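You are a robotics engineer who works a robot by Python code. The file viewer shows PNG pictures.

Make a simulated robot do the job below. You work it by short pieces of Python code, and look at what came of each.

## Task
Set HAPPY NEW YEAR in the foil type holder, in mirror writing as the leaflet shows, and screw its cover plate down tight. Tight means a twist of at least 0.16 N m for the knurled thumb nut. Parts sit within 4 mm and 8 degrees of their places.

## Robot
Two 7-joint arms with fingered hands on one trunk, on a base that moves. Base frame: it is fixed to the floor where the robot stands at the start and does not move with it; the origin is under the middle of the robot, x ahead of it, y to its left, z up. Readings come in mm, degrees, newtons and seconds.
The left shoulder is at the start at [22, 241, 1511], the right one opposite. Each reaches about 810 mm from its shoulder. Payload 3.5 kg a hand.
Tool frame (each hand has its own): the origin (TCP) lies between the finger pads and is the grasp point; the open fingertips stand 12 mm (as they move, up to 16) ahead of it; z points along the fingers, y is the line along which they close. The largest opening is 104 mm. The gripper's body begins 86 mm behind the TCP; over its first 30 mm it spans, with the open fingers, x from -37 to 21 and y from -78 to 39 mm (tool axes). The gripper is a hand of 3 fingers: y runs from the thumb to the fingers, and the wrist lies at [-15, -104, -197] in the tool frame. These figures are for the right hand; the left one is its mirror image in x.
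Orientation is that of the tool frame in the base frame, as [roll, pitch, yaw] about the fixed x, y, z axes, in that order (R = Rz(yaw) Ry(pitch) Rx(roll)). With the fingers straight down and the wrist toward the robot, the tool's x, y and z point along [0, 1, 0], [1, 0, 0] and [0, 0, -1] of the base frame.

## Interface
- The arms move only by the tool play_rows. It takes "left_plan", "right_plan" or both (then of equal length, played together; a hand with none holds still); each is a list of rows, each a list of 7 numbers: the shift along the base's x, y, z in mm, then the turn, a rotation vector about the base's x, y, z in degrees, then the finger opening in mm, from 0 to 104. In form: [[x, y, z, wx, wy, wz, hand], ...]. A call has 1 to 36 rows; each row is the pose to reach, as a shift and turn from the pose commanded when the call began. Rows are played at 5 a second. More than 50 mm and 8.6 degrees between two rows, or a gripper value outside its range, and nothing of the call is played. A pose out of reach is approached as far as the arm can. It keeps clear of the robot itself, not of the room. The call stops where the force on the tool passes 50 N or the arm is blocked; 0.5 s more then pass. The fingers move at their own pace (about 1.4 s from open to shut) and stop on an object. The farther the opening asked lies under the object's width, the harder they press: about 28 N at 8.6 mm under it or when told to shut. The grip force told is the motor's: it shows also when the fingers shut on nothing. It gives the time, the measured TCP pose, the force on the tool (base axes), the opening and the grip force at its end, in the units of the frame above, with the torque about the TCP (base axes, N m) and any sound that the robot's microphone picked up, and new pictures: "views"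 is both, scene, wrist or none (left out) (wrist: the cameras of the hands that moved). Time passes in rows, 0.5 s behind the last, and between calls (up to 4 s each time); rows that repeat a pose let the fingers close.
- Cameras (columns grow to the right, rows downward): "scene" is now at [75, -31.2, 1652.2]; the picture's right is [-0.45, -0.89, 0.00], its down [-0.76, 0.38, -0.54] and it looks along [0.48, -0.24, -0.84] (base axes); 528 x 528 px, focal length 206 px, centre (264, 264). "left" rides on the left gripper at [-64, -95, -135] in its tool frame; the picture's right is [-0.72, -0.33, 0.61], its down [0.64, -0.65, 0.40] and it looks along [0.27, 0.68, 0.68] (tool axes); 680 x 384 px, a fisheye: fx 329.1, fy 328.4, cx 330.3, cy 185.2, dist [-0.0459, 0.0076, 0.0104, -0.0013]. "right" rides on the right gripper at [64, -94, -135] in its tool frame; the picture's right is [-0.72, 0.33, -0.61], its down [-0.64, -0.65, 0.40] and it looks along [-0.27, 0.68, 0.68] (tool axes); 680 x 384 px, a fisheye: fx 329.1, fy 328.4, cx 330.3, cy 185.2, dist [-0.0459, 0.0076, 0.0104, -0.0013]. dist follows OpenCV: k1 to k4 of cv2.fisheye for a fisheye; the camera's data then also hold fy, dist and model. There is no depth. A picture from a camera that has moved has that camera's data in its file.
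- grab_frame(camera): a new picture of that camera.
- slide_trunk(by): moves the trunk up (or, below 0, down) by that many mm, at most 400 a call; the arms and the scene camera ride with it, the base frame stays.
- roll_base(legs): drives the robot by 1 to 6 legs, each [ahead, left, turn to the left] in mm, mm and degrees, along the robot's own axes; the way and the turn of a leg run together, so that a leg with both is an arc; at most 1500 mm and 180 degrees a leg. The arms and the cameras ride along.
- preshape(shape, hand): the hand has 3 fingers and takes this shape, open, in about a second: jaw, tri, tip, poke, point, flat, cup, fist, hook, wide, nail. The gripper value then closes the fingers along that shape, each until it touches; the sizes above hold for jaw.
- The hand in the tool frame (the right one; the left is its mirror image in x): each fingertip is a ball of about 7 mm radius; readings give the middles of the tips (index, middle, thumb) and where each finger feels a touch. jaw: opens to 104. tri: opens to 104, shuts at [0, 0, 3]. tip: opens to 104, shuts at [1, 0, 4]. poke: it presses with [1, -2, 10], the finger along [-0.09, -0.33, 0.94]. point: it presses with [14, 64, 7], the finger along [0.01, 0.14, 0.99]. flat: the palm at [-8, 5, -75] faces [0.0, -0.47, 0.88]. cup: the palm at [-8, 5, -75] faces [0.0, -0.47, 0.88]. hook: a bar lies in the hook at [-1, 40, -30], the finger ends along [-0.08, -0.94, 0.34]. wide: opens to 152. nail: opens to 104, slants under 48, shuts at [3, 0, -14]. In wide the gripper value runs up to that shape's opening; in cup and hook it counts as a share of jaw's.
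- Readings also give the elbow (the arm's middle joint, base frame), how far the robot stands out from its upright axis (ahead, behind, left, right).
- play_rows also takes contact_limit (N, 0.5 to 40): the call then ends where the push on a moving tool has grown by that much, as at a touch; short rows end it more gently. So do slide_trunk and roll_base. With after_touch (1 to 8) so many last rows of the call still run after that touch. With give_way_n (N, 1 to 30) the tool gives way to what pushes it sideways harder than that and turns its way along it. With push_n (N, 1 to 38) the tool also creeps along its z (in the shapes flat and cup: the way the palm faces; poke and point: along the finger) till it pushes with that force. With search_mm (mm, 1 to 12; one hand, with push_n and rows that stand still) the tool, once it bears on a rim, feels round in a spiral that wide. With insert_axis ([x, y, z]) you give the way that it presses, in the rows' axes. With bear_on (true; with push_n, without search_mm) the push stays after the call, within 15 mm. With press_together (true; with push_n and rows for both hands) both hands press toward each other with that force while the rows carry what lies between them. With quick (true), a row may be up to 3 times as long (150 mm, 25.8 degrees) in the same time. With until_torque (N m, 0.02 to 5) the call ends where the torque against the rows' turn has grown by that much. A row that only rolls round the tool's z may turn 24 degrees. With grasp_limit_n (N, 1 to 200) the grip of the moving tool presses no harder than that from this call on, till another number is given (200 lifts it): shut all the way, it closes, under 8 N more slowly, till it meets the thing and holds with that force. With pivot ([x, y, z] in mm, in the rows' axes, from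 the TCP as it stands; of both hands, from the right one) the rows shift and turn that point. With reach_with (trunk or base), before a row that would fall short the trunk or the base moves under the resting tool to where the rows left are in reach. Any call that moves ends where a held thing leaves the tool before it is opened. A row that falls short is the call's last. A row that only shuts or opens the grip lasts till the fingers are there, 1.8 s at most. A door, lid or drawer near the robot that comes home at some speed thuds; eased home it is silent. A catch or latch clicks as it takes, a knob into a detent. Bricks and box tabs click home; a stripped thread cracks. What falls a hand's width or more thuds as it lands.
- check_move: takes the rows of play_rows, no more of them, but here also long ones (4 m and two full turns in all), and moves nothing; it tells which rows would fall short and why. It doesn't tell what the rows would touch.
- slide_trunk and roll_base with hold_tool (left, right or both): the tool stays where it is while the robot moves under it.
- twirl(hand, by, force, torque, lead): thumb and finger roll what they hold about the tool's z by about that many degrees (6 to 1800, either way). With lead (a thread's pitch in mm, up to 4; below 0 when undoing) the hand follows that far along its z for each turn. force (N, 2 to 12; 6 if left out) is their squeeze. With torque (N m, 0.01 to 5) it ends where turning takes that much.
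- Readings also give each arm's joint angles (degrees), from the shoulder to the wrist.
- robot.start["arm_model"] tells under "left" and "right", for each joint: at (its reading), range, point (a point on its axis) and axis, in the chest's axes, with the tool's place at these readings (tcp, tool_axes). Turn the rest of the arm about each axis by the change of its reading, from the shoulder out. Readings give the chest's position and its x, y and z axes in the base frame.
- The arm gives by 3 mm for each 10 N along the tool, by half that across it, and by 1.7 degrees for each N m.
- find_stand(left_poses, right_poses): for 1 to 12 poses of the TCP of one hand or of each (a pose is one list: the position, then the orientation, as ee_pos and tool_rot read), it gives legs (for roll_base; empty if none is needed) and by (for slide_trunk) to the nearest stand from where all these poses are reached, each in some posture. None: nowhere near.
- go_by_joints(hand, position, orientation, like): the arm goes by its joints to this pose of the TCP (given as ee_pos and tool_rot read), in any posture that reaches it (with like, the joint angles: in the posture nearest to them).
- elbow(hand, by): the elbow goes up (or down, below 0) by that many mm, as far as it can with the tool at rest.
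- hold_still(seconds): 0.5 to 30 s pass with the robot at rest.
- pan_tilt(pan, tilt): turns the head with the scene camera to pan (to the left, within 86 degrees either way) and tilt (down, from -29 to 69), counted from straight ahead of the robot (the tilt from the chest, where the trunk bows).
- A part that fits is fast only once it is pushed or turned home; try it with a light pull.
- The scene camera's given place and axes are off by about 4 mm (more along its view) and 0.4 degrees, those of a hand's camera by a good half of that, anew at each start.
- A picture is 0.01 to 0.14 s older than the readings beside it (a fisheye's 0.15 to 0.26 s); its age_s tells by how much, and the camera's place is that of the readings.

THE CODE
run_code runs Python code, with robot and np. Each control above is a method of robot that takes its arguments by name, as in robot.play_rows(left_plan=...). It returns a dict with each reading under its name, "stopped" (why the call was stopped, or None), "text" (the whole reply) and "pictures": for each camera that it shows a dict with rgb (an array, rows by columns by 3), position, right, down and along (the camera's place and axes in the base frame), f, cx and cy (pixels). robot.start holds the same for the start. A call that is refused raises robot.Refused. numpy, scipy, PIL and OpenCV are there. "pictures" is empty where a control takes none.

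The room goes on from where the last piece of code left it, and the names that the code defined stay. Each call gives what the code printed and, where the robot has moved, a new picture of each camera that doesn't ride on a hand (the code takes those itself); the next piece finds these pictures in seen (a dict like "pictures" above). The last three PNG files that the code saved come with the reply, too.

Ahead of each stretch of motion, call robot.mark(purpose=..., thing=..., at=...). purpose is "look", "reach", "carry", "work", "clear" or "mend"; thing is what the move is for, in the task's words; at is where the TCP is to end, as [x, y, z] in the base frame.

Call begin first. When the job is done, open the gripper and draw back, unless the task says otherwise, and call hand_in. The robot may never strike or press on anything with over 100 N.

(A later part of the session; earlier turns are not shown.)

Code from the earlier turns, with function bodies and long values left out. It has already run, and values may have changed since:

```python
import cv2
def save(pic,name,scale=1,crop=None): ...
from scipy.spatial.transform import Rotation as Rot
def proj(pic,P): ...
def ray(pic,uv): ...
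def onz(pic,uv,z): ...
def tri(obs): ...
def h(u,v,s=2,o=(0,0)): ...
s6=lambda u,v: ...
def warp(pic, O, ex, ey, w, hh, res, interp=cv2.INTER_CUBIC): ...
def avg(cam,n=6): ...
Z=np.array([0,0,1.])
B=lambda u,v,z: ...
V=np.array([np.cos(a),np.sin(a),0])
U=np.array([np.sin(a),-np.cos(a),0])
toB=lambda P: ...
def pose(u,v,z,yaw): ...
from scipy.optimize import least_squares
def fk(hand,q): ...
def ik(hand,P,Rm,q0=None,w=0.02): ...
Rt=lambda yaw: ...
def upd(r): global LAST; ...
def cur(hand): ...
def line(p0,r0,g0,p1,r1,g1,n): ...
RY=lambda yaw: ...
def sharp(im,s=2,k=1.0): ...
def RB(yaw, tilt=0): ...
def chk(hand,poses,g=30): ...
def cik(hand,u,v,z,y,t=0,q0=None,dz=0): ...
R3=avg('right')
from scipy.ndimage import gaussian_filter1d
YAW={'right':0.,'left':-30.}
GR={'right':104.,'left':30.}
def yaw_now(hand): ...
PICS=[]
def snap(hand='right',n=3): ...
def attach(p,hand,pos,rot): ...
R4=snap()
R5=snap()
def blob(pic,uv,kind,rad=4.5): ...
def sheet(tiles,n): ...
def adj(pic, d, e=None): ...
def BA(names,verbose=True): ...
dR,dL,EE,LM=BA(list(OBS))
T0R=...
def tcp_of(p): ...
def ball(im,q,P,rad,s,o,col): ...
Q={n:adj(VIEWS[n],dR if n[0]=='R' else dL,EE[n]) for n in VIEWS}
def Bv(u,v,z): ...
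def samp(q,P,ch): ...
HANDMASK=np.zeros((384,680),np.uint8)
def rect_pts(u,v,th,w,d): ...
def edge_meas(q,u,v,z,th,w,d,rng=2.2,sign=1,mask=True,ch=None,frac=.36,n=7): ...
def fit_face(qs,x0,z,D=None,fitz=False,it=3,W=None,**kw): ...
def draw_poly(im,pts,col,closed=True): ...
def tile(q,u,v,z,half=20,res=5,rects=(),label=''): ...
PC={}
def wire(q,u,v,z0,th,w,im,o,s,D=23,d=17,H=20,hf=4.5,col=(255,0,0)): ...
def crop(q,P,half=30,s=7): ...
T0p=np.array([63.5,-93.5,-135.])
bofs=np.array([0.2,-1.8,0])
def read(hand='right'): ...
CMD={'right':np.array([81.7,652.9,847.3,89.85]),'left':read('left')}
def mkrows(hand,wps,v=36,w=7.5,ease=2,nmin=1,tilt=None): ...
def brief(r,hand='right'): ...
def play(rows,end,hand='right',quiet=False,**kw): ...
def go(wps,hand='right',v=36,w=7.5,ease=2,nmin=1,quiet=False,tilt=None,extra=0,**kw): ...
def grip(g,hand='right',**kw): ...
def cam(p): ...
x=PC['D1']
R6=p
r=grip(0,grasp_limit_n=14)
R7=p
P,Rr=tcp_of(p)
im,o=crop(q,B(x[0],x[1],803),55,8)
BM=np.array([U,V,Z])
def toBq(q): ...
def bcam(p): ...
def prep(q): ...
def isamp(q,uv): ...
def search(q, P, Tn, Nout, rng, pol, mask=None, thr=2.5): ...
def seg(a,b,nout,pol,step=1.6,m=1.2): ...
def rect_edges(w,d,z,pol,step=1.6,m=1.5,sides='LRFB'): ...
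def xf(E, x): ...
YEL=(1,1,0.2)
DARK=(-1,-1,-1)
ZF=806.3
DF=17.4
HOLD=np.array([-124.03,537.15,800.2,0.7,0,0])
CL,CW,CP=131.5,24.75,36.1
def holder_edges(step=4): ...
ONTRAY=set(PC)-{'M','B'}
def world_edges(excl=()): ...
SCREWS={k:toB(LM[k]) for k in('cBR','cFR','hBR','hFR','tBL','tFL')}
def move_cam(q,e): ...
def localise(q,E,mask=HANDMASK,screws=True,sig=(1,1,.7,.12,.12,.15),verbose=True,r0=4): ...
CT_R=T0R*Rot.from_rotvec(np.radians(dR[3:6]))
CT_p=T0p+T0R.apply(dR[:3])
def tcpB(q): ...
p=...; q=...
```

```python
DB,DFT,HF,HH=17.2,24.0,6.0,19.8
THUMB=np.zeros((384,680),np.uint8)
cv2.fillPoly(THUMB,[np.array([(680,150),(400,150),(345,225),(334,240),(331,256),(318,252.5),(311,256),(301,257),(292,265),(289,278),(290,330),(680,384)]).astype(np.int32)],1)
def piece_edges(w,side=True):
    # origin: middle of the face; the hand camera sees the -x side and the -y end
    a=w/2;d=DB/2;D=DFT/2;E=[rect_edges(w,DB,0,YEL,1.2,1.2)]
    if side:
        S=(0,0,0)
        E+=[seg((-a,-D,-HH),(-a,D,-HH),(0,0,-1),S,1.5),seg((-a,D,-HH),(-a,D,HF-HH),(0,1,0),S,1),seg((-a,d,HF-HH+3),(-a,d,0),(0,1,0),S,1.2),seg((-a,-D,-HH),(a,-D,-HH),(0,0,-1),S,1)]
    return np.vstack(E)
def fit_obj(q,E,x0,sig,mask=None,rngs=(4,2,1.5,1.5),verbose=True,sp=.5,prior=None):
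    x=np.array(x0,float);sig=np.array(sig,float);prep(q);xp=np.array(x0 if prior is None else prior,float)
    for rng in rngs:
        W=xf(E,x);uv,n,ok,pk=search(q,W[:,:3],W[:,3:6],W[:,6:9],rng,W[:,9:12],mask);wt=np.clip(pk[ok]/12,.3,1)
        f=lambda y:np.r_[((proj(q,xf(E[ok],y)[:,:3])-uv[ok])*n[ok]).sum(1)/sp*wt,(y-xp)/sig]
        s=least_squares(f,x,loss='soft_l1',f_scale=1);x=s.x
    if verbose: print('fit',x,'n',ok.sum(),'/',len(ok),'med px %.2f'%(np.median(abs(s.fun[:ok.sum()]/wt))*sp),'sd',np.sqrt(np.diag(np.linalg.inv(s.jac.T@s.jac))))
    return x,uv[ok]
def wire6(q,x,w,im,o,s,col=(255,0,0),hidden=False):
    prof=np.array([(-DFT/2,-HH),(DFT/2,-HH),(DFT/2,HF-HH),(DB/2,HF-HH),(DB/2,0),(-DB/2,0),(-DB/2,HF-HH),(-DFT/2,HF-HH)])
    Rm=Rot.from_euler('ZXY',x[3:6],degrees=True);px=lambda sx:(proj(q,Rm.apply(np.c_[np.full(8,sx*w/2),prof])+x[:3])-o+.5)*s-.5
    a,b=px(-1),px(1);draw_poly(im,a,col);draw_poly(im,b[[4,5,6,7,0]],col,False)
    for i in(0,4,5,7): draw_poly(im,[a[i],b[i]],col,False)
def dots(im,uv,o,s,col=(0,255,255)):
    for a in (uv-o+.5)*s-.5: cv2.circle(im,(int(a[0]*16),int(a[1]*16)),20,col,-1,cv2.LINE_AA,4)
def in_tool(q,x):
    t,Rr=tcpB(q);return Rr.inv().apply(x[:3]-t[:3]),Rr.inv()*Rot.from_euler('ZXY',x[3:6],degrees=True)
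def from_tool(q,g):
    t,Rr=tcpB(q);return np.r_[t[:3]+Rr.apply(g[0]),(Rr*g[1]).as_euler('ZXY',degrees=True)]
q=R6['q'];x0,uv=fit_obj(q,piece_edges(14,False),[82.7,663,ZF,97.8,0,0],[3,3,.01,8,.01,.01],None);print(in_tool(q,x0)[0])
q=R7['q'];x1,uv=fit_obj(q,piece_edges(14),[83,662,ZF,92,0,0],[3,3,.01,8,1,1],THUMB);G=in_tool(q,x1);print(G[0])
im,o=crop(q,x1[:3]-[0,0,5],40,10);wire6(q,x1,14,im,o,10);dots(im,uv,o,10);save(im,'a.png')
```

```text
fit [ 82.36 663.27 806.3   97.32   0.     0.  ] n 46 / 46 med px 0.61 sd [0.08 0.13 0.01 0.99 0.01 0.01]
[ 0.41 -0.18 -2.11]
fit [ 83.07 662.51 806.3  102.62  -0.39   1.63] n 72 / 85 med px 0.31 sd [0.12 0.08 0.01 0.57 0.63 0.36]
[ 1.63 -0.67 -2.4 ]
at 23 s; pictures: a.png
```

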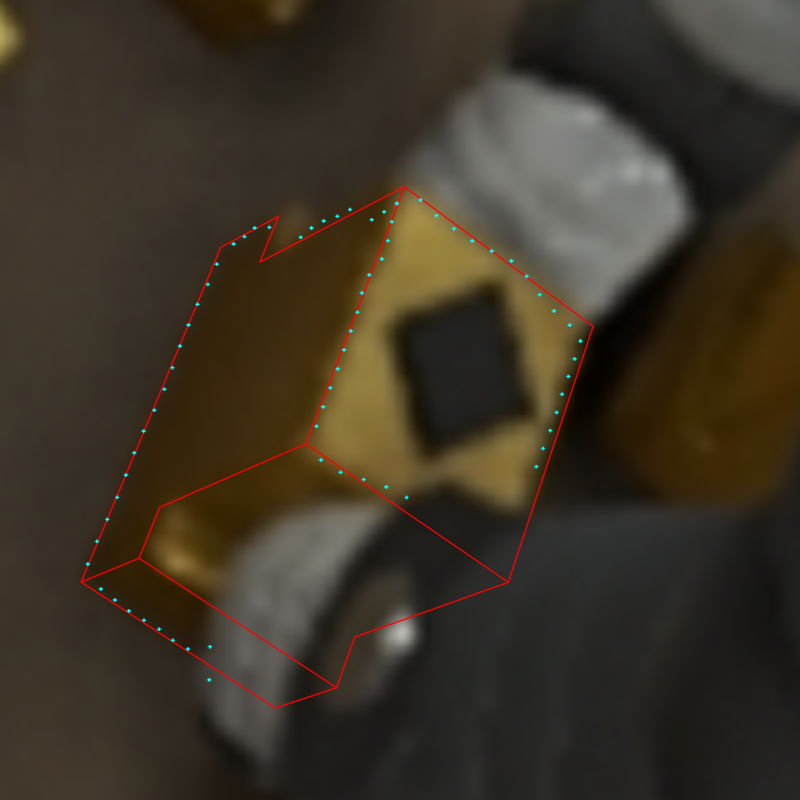

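```python
def slot(s,row):
    # s: distance of the piece's middle from the channel's right end; row +1 back, -1 front
    return xf(np.array([[CL/2-s,row*CP/2,0]+[0]*9],float),HOLD)[0,:3]
def tcp_for(G,uv,yawp):
    dy=(Rot.from_euler('xyz',[180,0,180],degrees=True)*G[1]).as_euler('ZXY',degrees=True)[0]
    yaw=yawp-dy;Rr=Rot.from_euler('xyz',[180,0,180+yaw],degrees=True)
    return np.r_[np.array(uv[:2])-Rr.apply(G[0])[:2],yaw]
t=tcp_for(G,slot(7.8,1),HOLD[3]);print(t)
ONTRAY.discard('D1');CMD['right']=tcpB(R7['q'])[0][:4]
robot.mark(purpose='carry',thing='diamond type',at=B(t[0],t[1],812).tolist())
c=CMD['right']
r=go([(c[0],c[1],846,c[3],0,16),(t[0],t[1],846,t[2],0),(t[0],t[1],823,t[2],0,12)])
p=snap();save(p,'r.png',2);print(r['right_fingertips'])
```

```text
[-64.63 556.46  -3.92]
21 rows t 28.0 stop None | cmd [-64.63 556.46 823.    -3.92] read [-64.52 555.77 824.2   -4.  ] rp [179.9, -0.1] F [ 0.4 -0.5 -0.9] T [-0.03 -0.01  0.02] w 12.8 g 14.1 right_touch: [[0.9, 8.3, 3.5], -, [0.0, -9.7, 3.6]]
[[0.5, 12.4, 3.3], [-9.4, -3.1, -59.1], [0.4, -14.8, 3.2]]
at 28 s; pictures: scene, r.png
```

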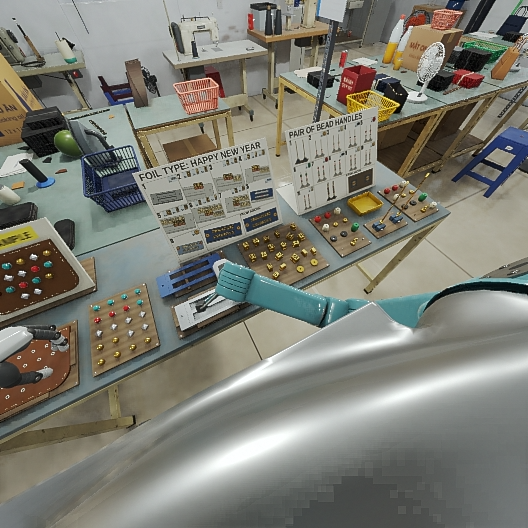

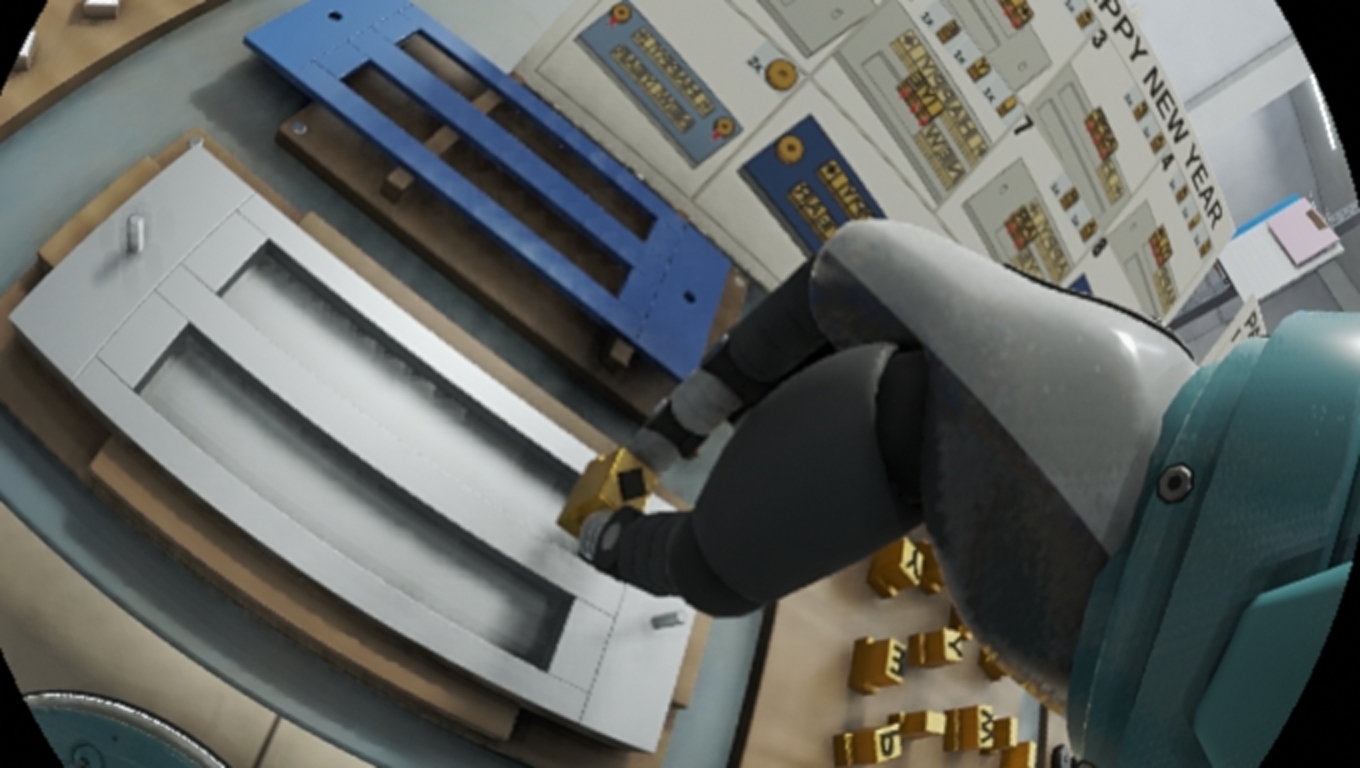

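```python
R8=p
HM2=HANDMASK.copy();cv2.circle(HM2,(305,247),34,1,-1)
def holder_all(CL,CW,CP,OL,OW):
    return np.vstack([rect_edges(CL,CW,0,DARK,3,3)+np.r_[0,CP/2,np.zeros(10)],rect_edges(CL,CW,0,DARK,3,3)-np.r_[0,CP/2,np.zeros(10)],rect_edges(OL,OW,0,(0,0.3,1),4,4)])
q=localise(bcam(R8),xf(holder_all(CL,CW,CP,218,80),HOLD),HM2);print(tcpB(q)[0],tcpB(bcam(R8))[0])
def unB(q):
    o=dict(q);o['position']=q['position']@BM
    for k in('right','down','along'): o[k]=q[k]@BM
    return o
def top(q,u0,v1,z,w,hh,res): return np.ascontiguousarray(warp(q,[u0,v1,z],[1,0,0],[0,-1,0],w,hh,res))
im=top(q,-245,590,800.2,245,110,7);W=xf(holder_all(CL,CW,CP,218,80),HOLD)
for P in W: cv2.circle(im,(int(((P[0]+245)*7-.5)*16),int(((590-P[1])*7-.5)*16)),20,(255,0,0),-1,cv2.LINE_AA,4)
save(im,'a.png')
x0=from_tool(q,G);print(x0)
x1,uv=fit_obj(q,piece_edges(13.4),x0,[3,3,.3,8,3,5],THUMB);G1=in_tool(q,x1);print(G1[0])
im,o=crop(q,x1[:3]-[0,0,5],40,10);im0=im.copy();wire6(q,x1,13.4,im,o,10);dots(im,uv,o,10);save(np.hstack([im,im0]),'b.png')
```

```text
loc e [-1.89  2.53  0.48 -0.52  0.02  0.29] n 254 1 med px 0.17 sd [0.37 0.38 0.4  0.16 0.09 0.05]
[-66.75 557.11 824.59  -3.78  -0.15   0.11] [-64.34 555.49 824.97  -4.07   0.38   0.09]
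[-68.41 556.56 826.99   0.85  -0.94   2.06]
fit [-68.29 556.7  827.    -4.49   0.37  -0.13] n 71 / 85 med px 0.35 sd [0.15 0.21 0.28 0.53 0.6  0.41]
[ 1.52 -0.52 -2.41]
at 28 s; pictures: a.png, b.png
```

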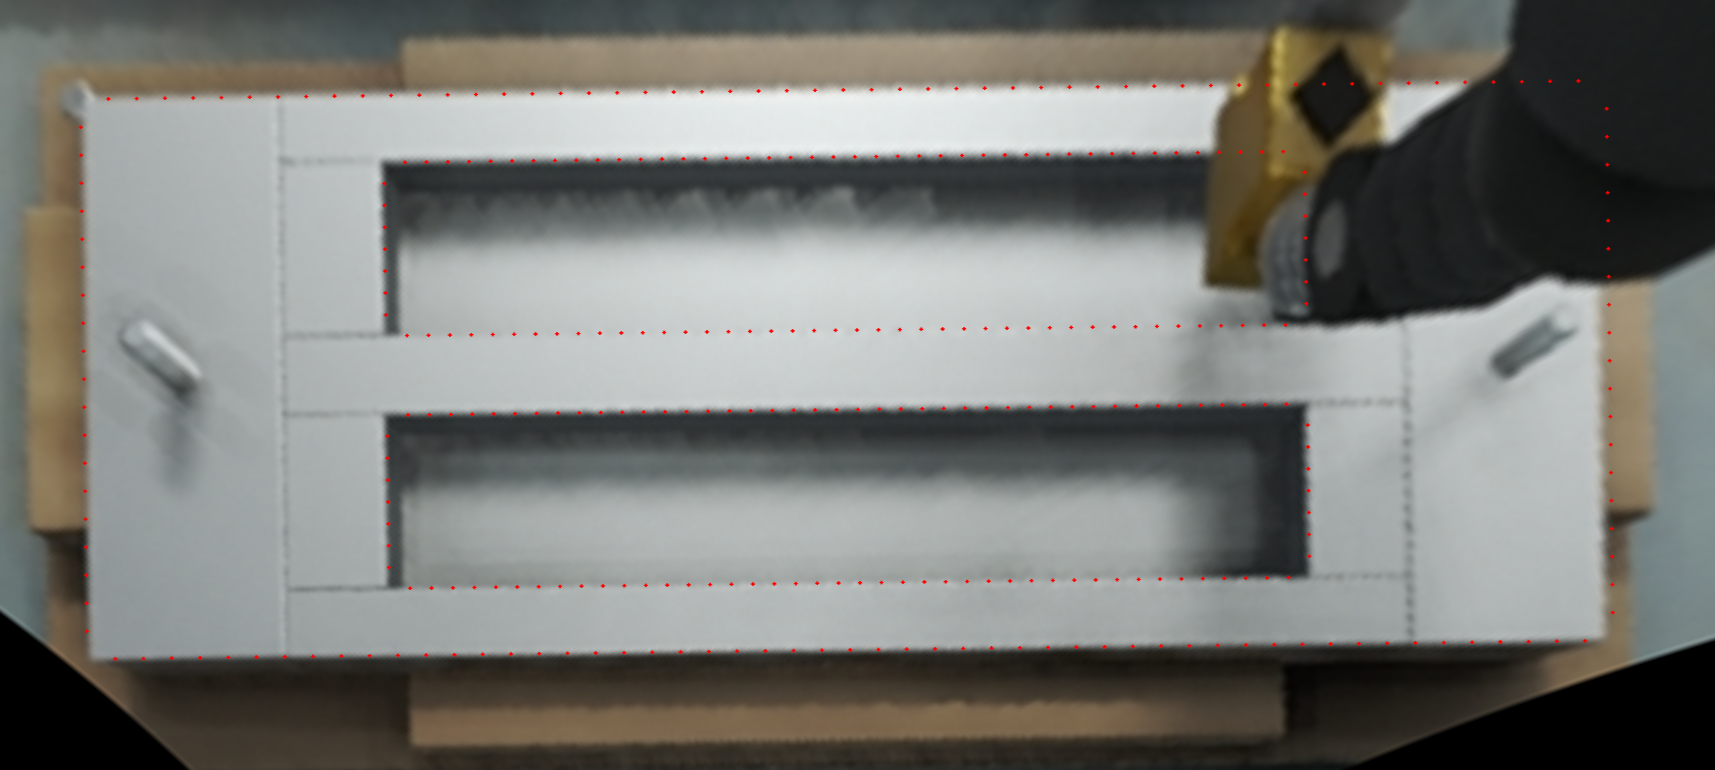

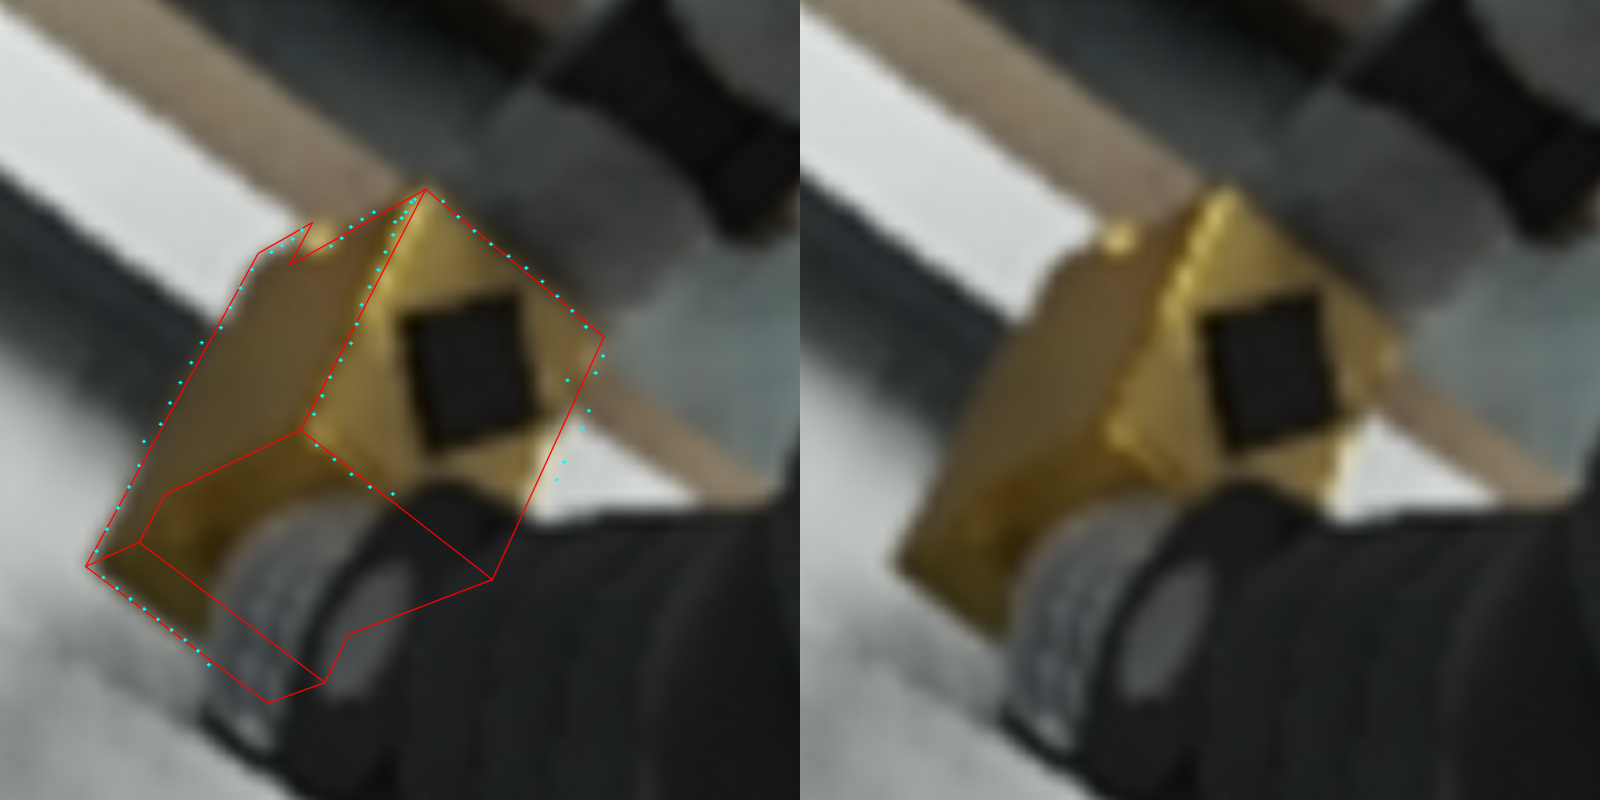

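```python
GAM=2.2
def search(q,P,Tn,Nout,rng,pol,mask=None,thr=2.5):
    uv=proj(q,P);t=proj(q,P+Tn*.5)-uv;t/=np.linalg.norm(t,axis=1)[:,None]+1e-9;n=np.c_[-t[:,1],t[:,0]]
    s=np.sign(((proj(q,P+Nout*.5)-uv)*n).sum(1));n*=s[:,None]
    ts=np.arange(-rng-1.6,rng+1.61,.2);G=uv[:,None,None,:]+n[:,None,None,:]*ts[None,:,None,None]+t[:,None,None,:]*np.linspace(-1.5,1.5,4)[None,None,:,None]
    I0=np.clip(isamp(q,G),0,255);nrm=np.linalg.norm(pol,axis=1)
    def gr(I):
        g=-np.gradient(gaussian_filter1d(I.mean(2),2,axis=1),.2,axis=1)
        return np.where((nrm>0)[:,None],(g*pol[:,None,:]).sum(2)/(nrm[:,None]+1e-9),np.linalg.norm(g,axis=2))
    g=gr(I0)*(abs(ts)<rng+.61);i=g.argmax(1);pk=g.max(1)
    gl=gr((I0/255)**GAM)*(abs(ts[None]-ts[i][:,None])<1.0);j=gl.argmax(1);gl=gr((I0/255)**GAM);pl=gl[np.arange(len(j)),j]
    k=np.clip(gl-.6*pl[:,None],0,None)*(abs(ts[None]-ts[j][:,None])<1.3);d=(k*ts).sum(1)/(k.sum(1)+1e-12)
    ok=(abs(ts[i])<rng+.3)&(pk>thr)&(pl>0)&(uv[:,0]>4)&(uv[:,0]<675)&(uv[:,1]>4)&(uv[:,1]<379)&(np.hypot(uv[:,0]-330,uv[:,1]-185)<345)
    if mask is not None: ii=np.clip(uv.round().astype(int),0,[679,383]);ok&=mask[ii[:,1],ii[:,0]]==0
    return uv+n*d[:,None],n,ok,pk
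CHR=(.7,.3,-1)
def piece_edges(w,side=True):
    a=w/2;d=DB/2;D=DFT/2;E=[rect_edges(w,DB,0,YEL,1.2,1.2,'LF'),rect_edges(w,DB,0,CHR,1.2,1.2,'RB')]
    if side:
        S=(0,0,0)
        E+=[seg((-a,-D,-HH),(-a,D,-HH),(0,0,-1),S,1.5),seg((-a,D,-HH),(-a,D,HF-HH),(0,1,0),S,.8,1),seg((-a,d,HF-HH+5),(-a,d,-2),(0,1,0),S,1.2),seg((-a,-D,-HH),(a,-D,-HH),(0,0,-1),S,.8)]
    return np.vstack(E)
def fit_dims(q,mk,d0,x0,sigx,sigd,mask,rngs=(3,1.5,1.5)):
    # mk(dims) -> edges with a fixed count
    y=np.r_[x0,d0];y0=y.copy();sg=np.r_[sigx,sigd]
    E0=mk(np.array(d0,float));J=[]
    for i in range(len(d0)):
        dd=np.array(d0,float);dd[i]+=1e-4;J.append((mk(dd)[:,:3]-E0[:,:3])/1e-4)
    J=np.array(J)
    def E(y): o=E0.copy();o[:,:3]+=np.tensordot(y[6:]-y0[6:],J,1);return xf(o,y[:6])
    qs=q if isinstance(q,list) else [q];ms=mask if isinstance(mask,list) else [mask]*len(qs)
    for rng in rngs:
        W=E(y);S=[search(c,W[:,:3],W[:,3:6],W[:,6:9],rng,W[:,9:12],m) for c,m in zip(qs,ms)]
        def f(y):
            P=E(y)[:,:3];return np.concatenate([((proj(c,P[ok])-uv[ok])*n[ok]).sum(1)/.5*np.clip(pk[ok]/12,.3,1) for c,(uv,n,ok,pk) in zip(qs,S)]+[(y-y0)/sg])
        s=least_squares(f,y,loss='soft_l1');y=s.x
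    return y,np.median(abs(s.fun[:-len(y)]))*.5,S[0][0][S[0][2]]
for GAM in(1,1.6,2.2):
    print('gamma',GAM)
    y,e,_=fit_dims(q,lambda d:holder_all(*d),[131.41,24.91,36.01,216.61,80.01],HOLD,[2,2,.01,1,.01,.01],[2]*5,HM2);print(' holder',y,round(e,3))
    def mk(d):
        global DB,DFT,HH
        o=(DB,DFT,HH);DB,DFT,HH=d[1:4];E=piece_edges(d[0]);DB,DFT,HH=o;return E
    y,e,uv=fit_dims(q,mk,[13.41,17.21,24.01,19.81],x1,[3,3,.05,5,2,3],[1,1,1,1],THUMB);print(' piece',y,round(e,3))
    for k in('Y2','N','E1','P2','S1','P1','Y1'):
        o=[]
        for c in (R3['q'],R5['q'],R6['q']):
            y,e,_=fit_dims(c,lambda d:rect_edges(d[0],d[1],0,YEL,1.5,2),[PC[k][3]+.013,17.41],[PC[k][0],PC[k][1],ZF,PC[k][2],0,0],[2,2,.01,5,.01,.01],[2,2],HANDMASK);o+=list(y[6:])
        print('  ',k,np.array(o))
```

```text
gamma 1
 holder [-124.44  537.16  800.2     0.69    0.      0.    131.14   24.82   36.01  216.48   80.28] 0.077
 piece [-68.22 556.8  827.    -3.95  -1.41  -0.22  13.7   17.77  22.85  20.1 ] 0.122
   Y2 [15.87 18.02 15.6  17.42 15.34 17.12]
   N [19.8  18.56 18.66 17.33 18.47 17.16]
   E1 [13.   18.52 12.64 17.15 13.09 17.06]
   P2 [14.63 17.55 13.58 17.86 13.5  18.71]
   S1 [10.07 17.38 10.06 17.2   9.59 17.34]
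   P1 [15.46 18.5  13.96 17.54 13.64 17.48]
   Y1 [16.2  18.59 15.28 17.32 15.43 17.2 ]
gamma 1.6
 holder [-124.45  537.2   800.2     0.71    0.      0.    131.29   24.97   36.02  216.31   80.11] 0.078
 piece [-68.11 556.69 827.    -3.91  -1.18   0.05  13.94  17.49  23.12  20.  ] 0.113
   Y2 [15.39 17.66 15.41 17.25 15.14 16.99]
   N [19.55 18.14 18.49 17.12 18.34 16.98]
   E1 [12.86 18.28 12.47 17.01 12.93 16.92]
   P2 [14.38 17.34 13.46 17.68 13.38 18.57]
   S1 [ 9.71 17.1   9.9  17.08  9.42 17.2 ]
   P1 [15.15 18.15 13.71 17.33 13.39 17.35]
   Y1 [15.8  18.14 15.02 17.1  15.17 17.  ]
gamma 2.2
 holder [-124.45  537.24  800.2     0.72    0.      0.    131.41   25.09   36.03  216.16   79.97] 0.072
 piece [-68.04 556.61 827.    -3.97  -0.65   0.19  14.02  17.22  23.39  20.03] 0.162
   Y2 [15.02 17.38 15.26 17.1  14.98 16.89]
   N [19.35 17.8  18.34 16.95 18.24 16.84]
   E1 [12.73 18.1  12.32 16.88 12.79 16.79]
   P2 [14.18 17.17 13.36 17.53 13.29 18.45]
   S1 [ 9.43 16.86  9.77 16.98  9.27 17.08]
   P1 [14.91 17.87 13.52 17.16 13.28 17.25]
   Y1 [15.48 17.79 14.82 16.93 14.96 16.84]
at 28 s; pictures: none, as the robot has not moved
```

```python
GAM=2.2;DB,DFT,HF,HH=17.0,23.4,6.0,20.0;DF=17.1;CL,CW,CP=131.4,25.05,36.0
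HE=xf(holder_all(CL,CW,CP,216.1,80),HOLD)
ZH=800.2;ZFLOOR=794.2
WID=dict(D1=13.6,D2=13.6,S1=9.5,S2=9.5,S3=9.5,H=17.7,A1=16.5,A2=16.5,P1=13.3,P2=13.3,Y1=15,Y2=15,N=18.3,E1=12.4,E2=12.4,W=23,R=14.5)
PLACED={}
def placed_mask(q,base):
    m=base.copy()
    for k,x in PLACED.items():
        pts=np.array([[sx*(WID[k]/2+1.5),sy*(13 if z<0 else 10),z] for sx in(-1,1) for sy in(-1,1) for z in(-HH,-12,2)])
        uv=proj(q,Rot.from_euler('z',x[3],degrees=True).apply(pts)+x[:3]);cv2.fillConvexPoly(m,cv2.convexHull(uv.astype(np.int32)),1)
    return m
def loc_holder(p,base=None,verbose=True):
    q=bcam(p);q=localise(q,HE,placed_mask(q,HM2 if base is None else base),screws=False,sig=(1.5,1.5,1,.25,.25,.3),verbose=verbose,r0=5);p['q']=q;return q
def held(p,k,G,name='b.png',show=True):
    q=p['q'];x0=from_tool(q,G)
    x,uv=fit_obj(q,piece_edges(WID[k]),x0,[2,2,.15,5,1.5,4],THUMB)
    bot=x[:3]+Rot.from_euler('ZXY',x[3:],degrees=True).apply([0,0,-HH+1.5])
    if show:
        im,o=crop(q,x[:3]-[0,0,8],45,8);im0=im.copy();wire6(q,x,WID[k],im,o,8);dots(im,uv,o,8);save(np.hstack([im,im0]),name)
    return x,bot
q=loc_holder(R8);x,bot=held(R8,'D1',(G[0],G1[1]));t=tcpB(q)[0];print(t,bot,slot(7.8,1))
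G=in_tool(q,x);tg=slot(7.8,1)
def corr(q,x,bot,tg,yawp):
    t=tcpB(q)[0];dy=(yawp-x[3]+90)%180-90
    d=tg[:2]-(t[:2]+Rot.from_euler('z',dy,degrees=True).apply(bot-t[:3])[:2]);return d,dy
d,dy=corr(q,x,bot,tg,HOLD[3]);print(d,dy)
c=CMD['right'];dz=(ZH+2)-(x[2]-HH)
r=go([(c[0]+d[0],c[1]+d[1],c[2]+dz,c[3]+dy,0)],ease=1)
p=snap();q=loc_holder(p);x,bot=held(p,'D1',G);print(tcpB(q)[0],bot,corr(q,x,bot,tg,HOLD[3]))
```

```text
loc e [-1.77  2.12  0.21 -0.39 -0.04  0.25] n 254 0 med px 0.09 sd [0.46 0.37 0.32 0.15 0.11 0.05]
fit [-67.86 556.4  827.07  -4.08  -0.23   0.3 ] n 71 / 85 med px 0.22 sd [0.11 0.16 0.17 0.5  0.59 0.36]
[-66.41 556.97 824.6   -3.82  -0.02   0.05] [-67.96 556.33 808.57] [-66.35 555.86 800.2 ]
[ 1.55 -0.35] 4.775630892878482
2 rows t 28.8 stop None | cmd [-63.08 556.11 818.13   0.85] read [-63.45 555.04 821.1    0.5 ] rp [179.7, -0.1] F [-0.9 -0.  -0.5] T [-0.    0.03  0.  ] w 12.8 g 13.9 right_touch: [[0.8, 7.9, 3.7], -, [0.0, -9.6, 3.4]]
loc e [-1.5   2.58  0.89 -0.23 -0.08 -0.05] n 259 0 med px 0.08 sd [0.46 0.32 0.31 0.13 0.11 0.05]
fit [-66.49 556.65 822.32   0.56  -3.7    1.19] n 67 / 85 med px 0.27 sd [0.1  0.14 0.16 0.58 0.58 0.4 ]
[-65.22 556.66 819.79   0.62   0.02   0.1 ] [-66.87 555.45 803.86] (array([0.51, 0.41]), np.float64(0.14477579504621474))
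at 29 s; pictures: scene, b.png
```

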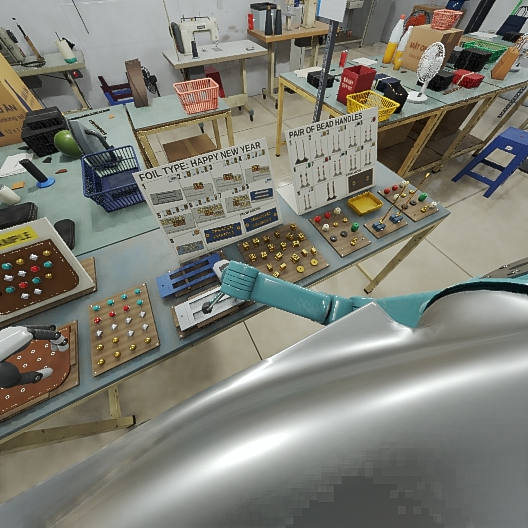

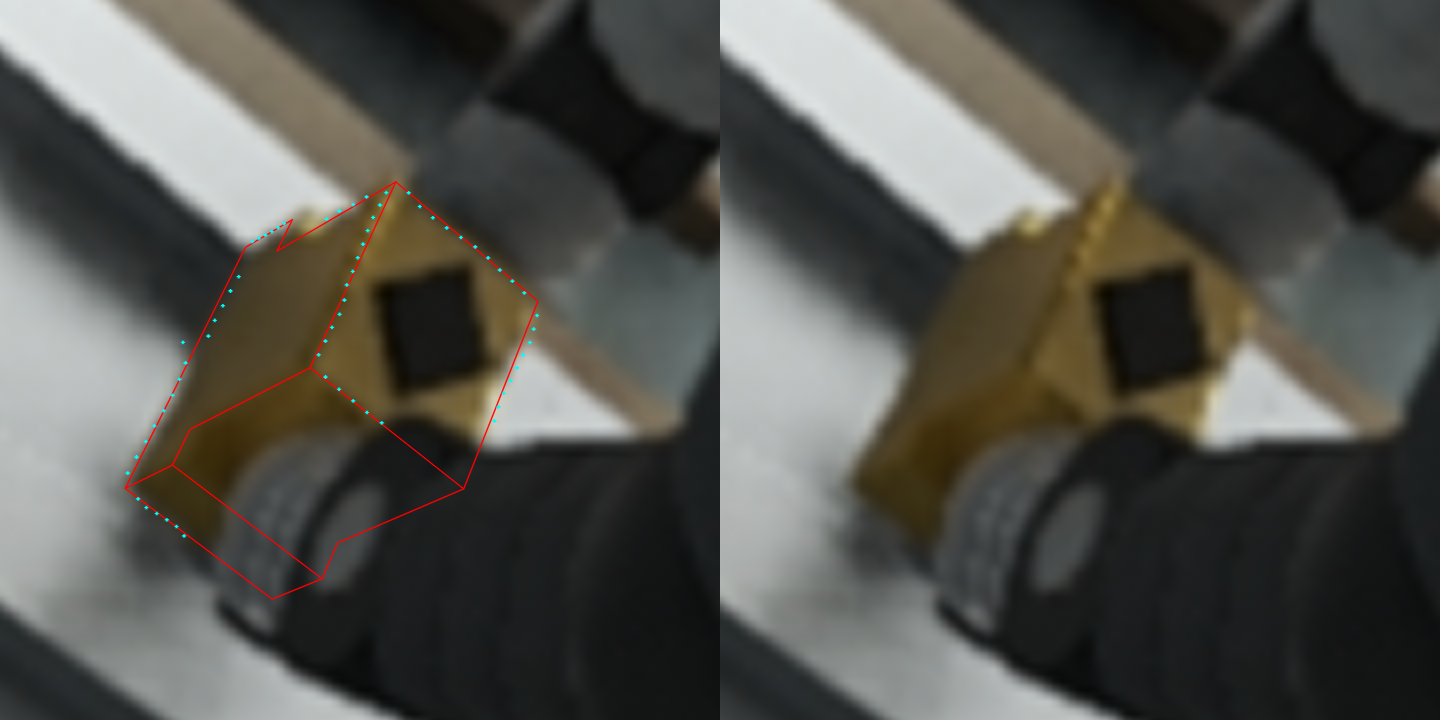

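```python
c=CMD['right'];zc0=c[2]
r=go([(c[0]+.4,c[1]+.1,c[2]-1,c[3]+.1,0,1.5),(c[0]+.4,c[1]+.1,c[2]-9,c[3]+.1,0,1.5)],ease=0,contact_limit=2.5,extra=0)
p=snap();q=loc_holder(p);x,bot=held(p,'D1',G);print(tcpB(q)[0],bot,corr(q,x,bot,tg,HOLD[3]));print(r['right_fingertips'])
```

```text
7 rows t 30.9 stop stopped in row 7 (right hand): the force on the tool changed by as much as was asked; the commanded pose now lies on the row's line, as far along as the tool got | cmd [-64.29 555.22 811.8    0.5 ] read [-64.29 555.22 811.8    0.5 ] rp [179.7, -0.2] F [-0.6 -0.2  0.1] T [ 0.03 -0.03 -0.02] w 12.8 g 13.8 right_touch: [[1.0, 9.0, 5.1], -, [-0.1, -10.0, 2.4]]
loc e [-1.58  2.51 -0.21 -0.21 -0.06  0.22] n 255 0 med px 0.08 sd [0.43 0.27 0.26 0.11 0.1  0.05]
fit [-66.74 556.65 814.34   0.87  -4.02   0.88] n 66 / 85 med px 0.32 sd [0.11 0.14 0.16 0.68 0.62 0.42]
[-65.48 556.68 811.82   0.83   0.07   0.07] [-67.   555.34 795.88] (array([0.65, 0.51]), np.float64(-0.17067238142827534))
[[0.5, 12.4, 3.3], [-9.4, -3.1, -59.1], [0.4, -14.8, 3.2]]
at 31 s; pictures: scene, b.png
```

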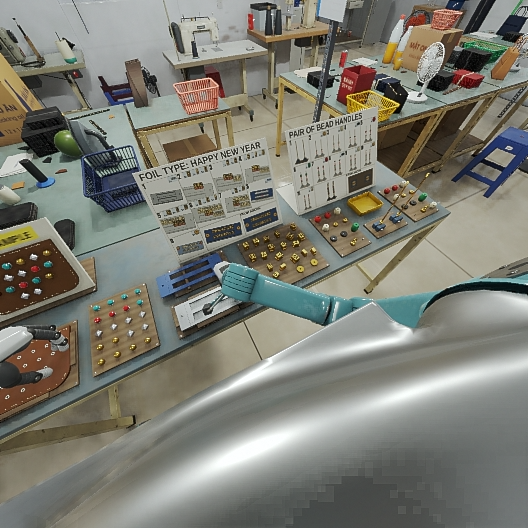

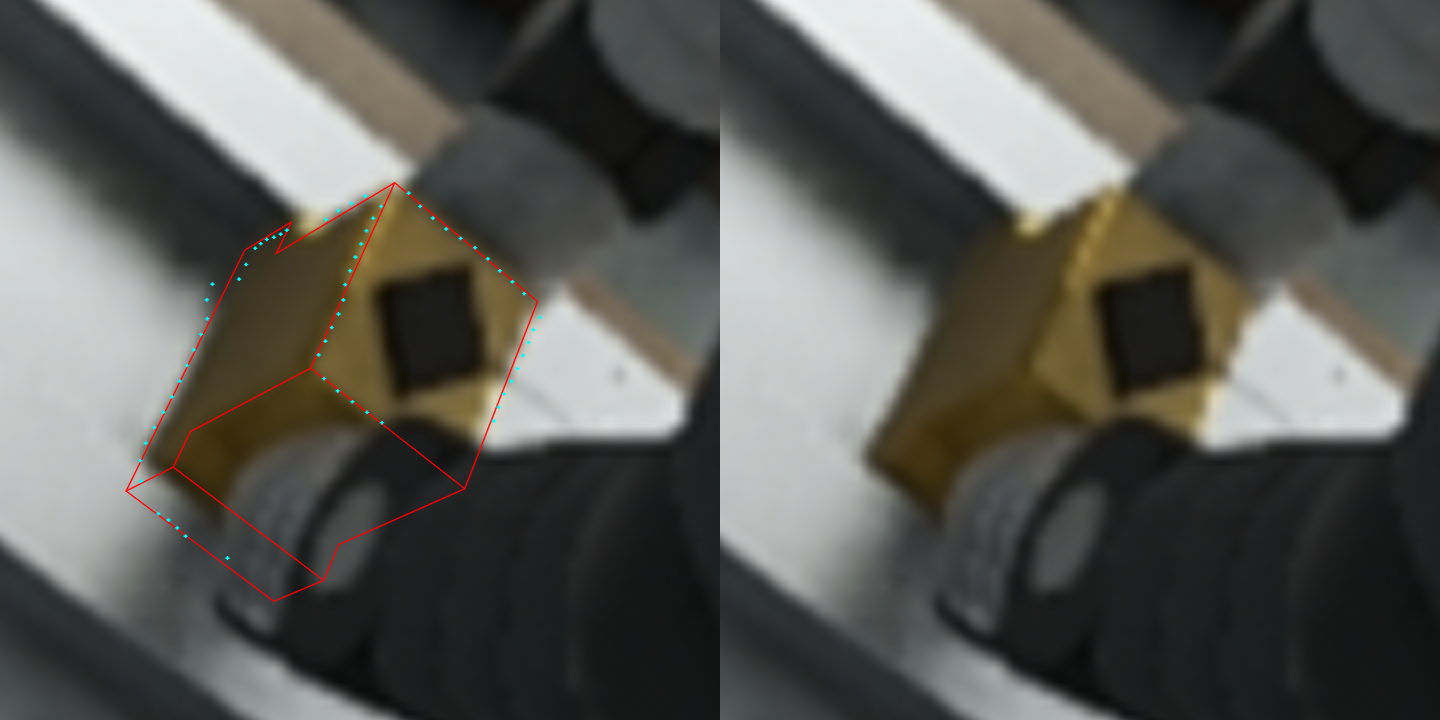

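```python
bofs=np.array([0,-0.5,0])
CMD['right']=tcpB(q)[0][:4]
PLACED['D1']=np.r_[x[0],x[1]-.5,814.2,HOLD[3],0,0]
def release(op=26,zup=838):
    c=CMD['right'];robot.mark(purpose='clear',thing='type in the holder',at=B(c[0],c[1],zup).tolist())
    rows=[[0,0,0,0,0,0,op]]*3+[[0,0,float(d),0,0,0,op] for d in np.array([.12,.45,.82,1])*(zup-c[2])]
    return play(rows,[c[0],c[1],zup,c[3],op])
r=release()
p=snap();q=loc_holder(p);CMD['right']=tcpB(q)[0][:4];print(CMD['right'])
im=top(q,-110,580,814.2,70,60,10);save(np.hstack([im,crop(q,PLACED['D1'][:3],50,6)[0]]),'a.png')
QB={n:toBq(Q[n]) for n in Q}
save(np.hstack([top(QB[n],170,720,ZF,110,200,4.5) for n in('R0','R1','R2')]),'b.png')
```

```text
7 rows t 33.5 stop None | cmd [-65.48 556.68 838.     0.83] read [-62.67 556.1  838.8    0.5 ] rp [179.7, -0.2] F [-0.2 -0.8  0.6] T [ 0.02  0.01 -0.02] w 26.6 g 0.0
loc e [-1.13  2.45 -0.84 -0.18 -0.01  0.13] n 265 0 med px 0.07 sd [0.52 0.42 0.39 0.16 0.12 0.06]
[-64.45 556.31 836.3    0.86]
at 34 s; pictures: scene, a.png, b.png
```

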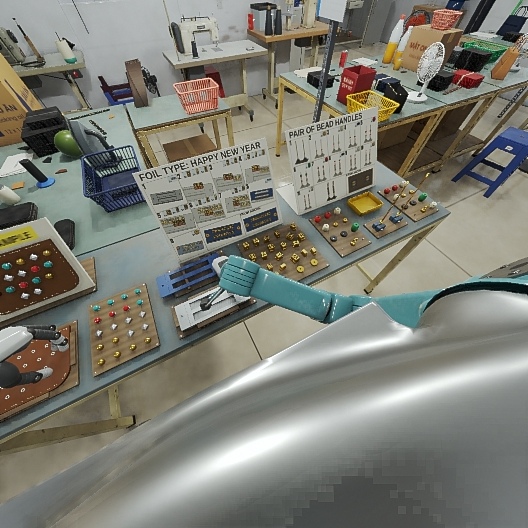

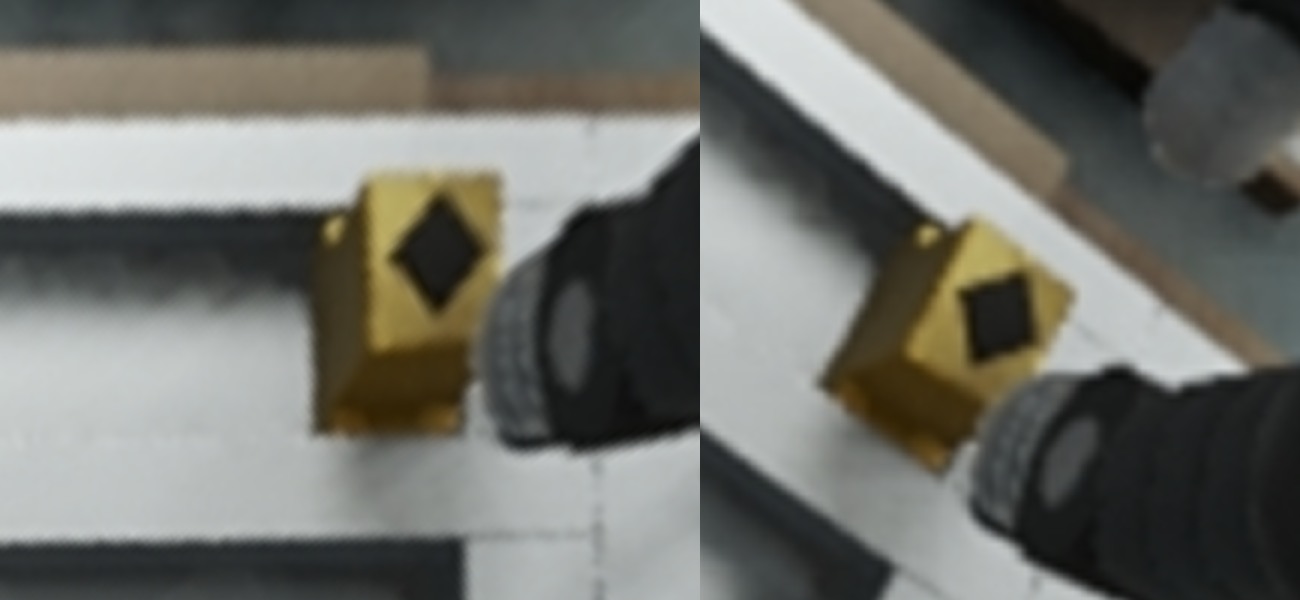

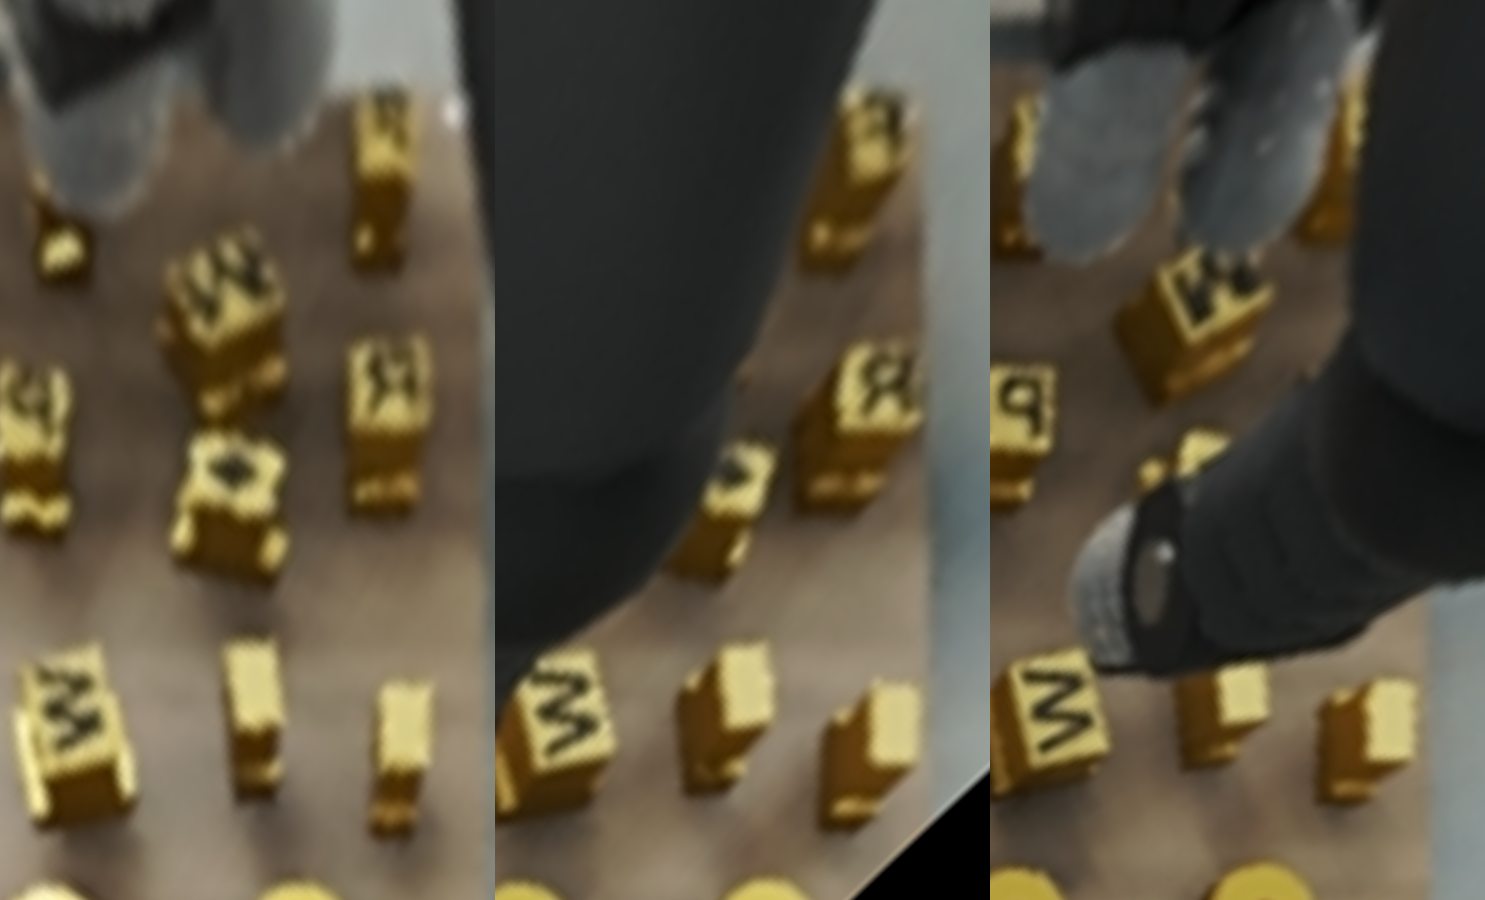

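```python
R9=p
def placed_edges(w):
    a=w/2;d=DB/2;D=DFT/2;S=(0,0,0)
    return np.vstack([rect_edges(w,DB,0,YEL,1.2,1.2,'LF'),rect_edges(w,DB,0,CHR,1.2,1.2,'RB'),seg((-a,-D+5,-HH),(-a,D,-HH),(0,0,-1),S,1.5),seg((-a,d,HF-HH+5),(-a,d,-2),(0,1,0),S,1.2)])
TH2=THUMB.copy()
for z in (812.5,813.3,814.2):
    x,uv=fit_obj(q,placed_edges(13.6),[-66.6,554.5,z,.7,0,0],[2,2,.01,5,.01,.01],TH2)
x,uv=fit_obj(q,placed_edges(13.6),[-66.6,554.5,814.2,.7,0,0],[2,2,.01,5,.01,.01],TH2)
im,o=crop(q,x[:3]-[0,0,8],35,10);wire6(q,x,13.6,im,o,10);dots(im,uv,o,10);save(im,'a.png')
def fit_tray(qs,k,x0,w,masks=None):
    y,e,_=fit_dims(qs,lambda d:rect_edges(d[0],d[1],0,YEL,1.5,2),[w+.013,17.21],[x0[0],x0[1],ZF,x0[2],0,0],[2,2,.01,6,.01,.01],[1,.5],masks);print(k,y,round(e,2));return np.array([y[0],y[1],y[3],y[6],y[7],ZF])
PC['S2']=fit_tray([QB['R0'],QB['R1']],'S2',(226,568.2,4),9.5)
PC['S3']=fit_tray([QB['R0'],QB['R1'],QB['R2']],'S3',(259.5,559.5,-2),9.5)
PC['R']=fit_tray([QB['R0'],QB['R1']],'R',(256.5,635,0),15)
PC['W']=fit_tray([QB['R2'],R3['q'],R6['q']],'W',(184,563.8,103),23)
PC['D2']=fit_tray([R3['q']],'D2',(221.2,615.1,80),13.6)
PC['E2']=fit_tray([R3['q'],R4['q']],'E2',(182.8,688.5,1),12.4)
```

```text
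fit [-65.62 555.66 812.5    1.78   0.     0.  ] n 50 / 61 med px 0.32 sd [0.08 0.1  0.01 0.86 0.01 0.01]
fit [-65.88 555.17 813.3    1.85   0.     0.  ] n 50 / 61 med px 0.30 sd [0.08 0.09 0.01 0.84 0.01 0.01]
fit [-66.17 554.62 814.2    1.98   0.     0.  ] n 50 / 61 med px 0.24 sd [0.08 0.09 0.01 0.83 0.01 0.01]
fit [-66.17 554.62 814.2    1.98   0.     0.  ] n 50 / 61 med px 0.24 sd [0.08 0.09 0.01 0.83 0.01 0.01]
S2 [226.45 567.71 806.3    7.27  -0.    -0.    10.04  17.12] 0.2
S3 [259.41 559.34 806.3   -0.47  -0.     0.     9.86  17.13] 0.35
R [253.76 634.3  806.3    1.59   0.    -0.    11.44  18.13] 0.22
W [185.18 563.63 806.3  103.18   0.     0.    23.22  17.89] 0.35
D2 [221.25 616.01 806.3   80.55  -0.     0.    13.6   17.51] 0.1
E2 [183.26 687.52 806.3    0.21  -0.    -0.    12.86  13.84] 0.23
at 34 s; pictures: a.png
```

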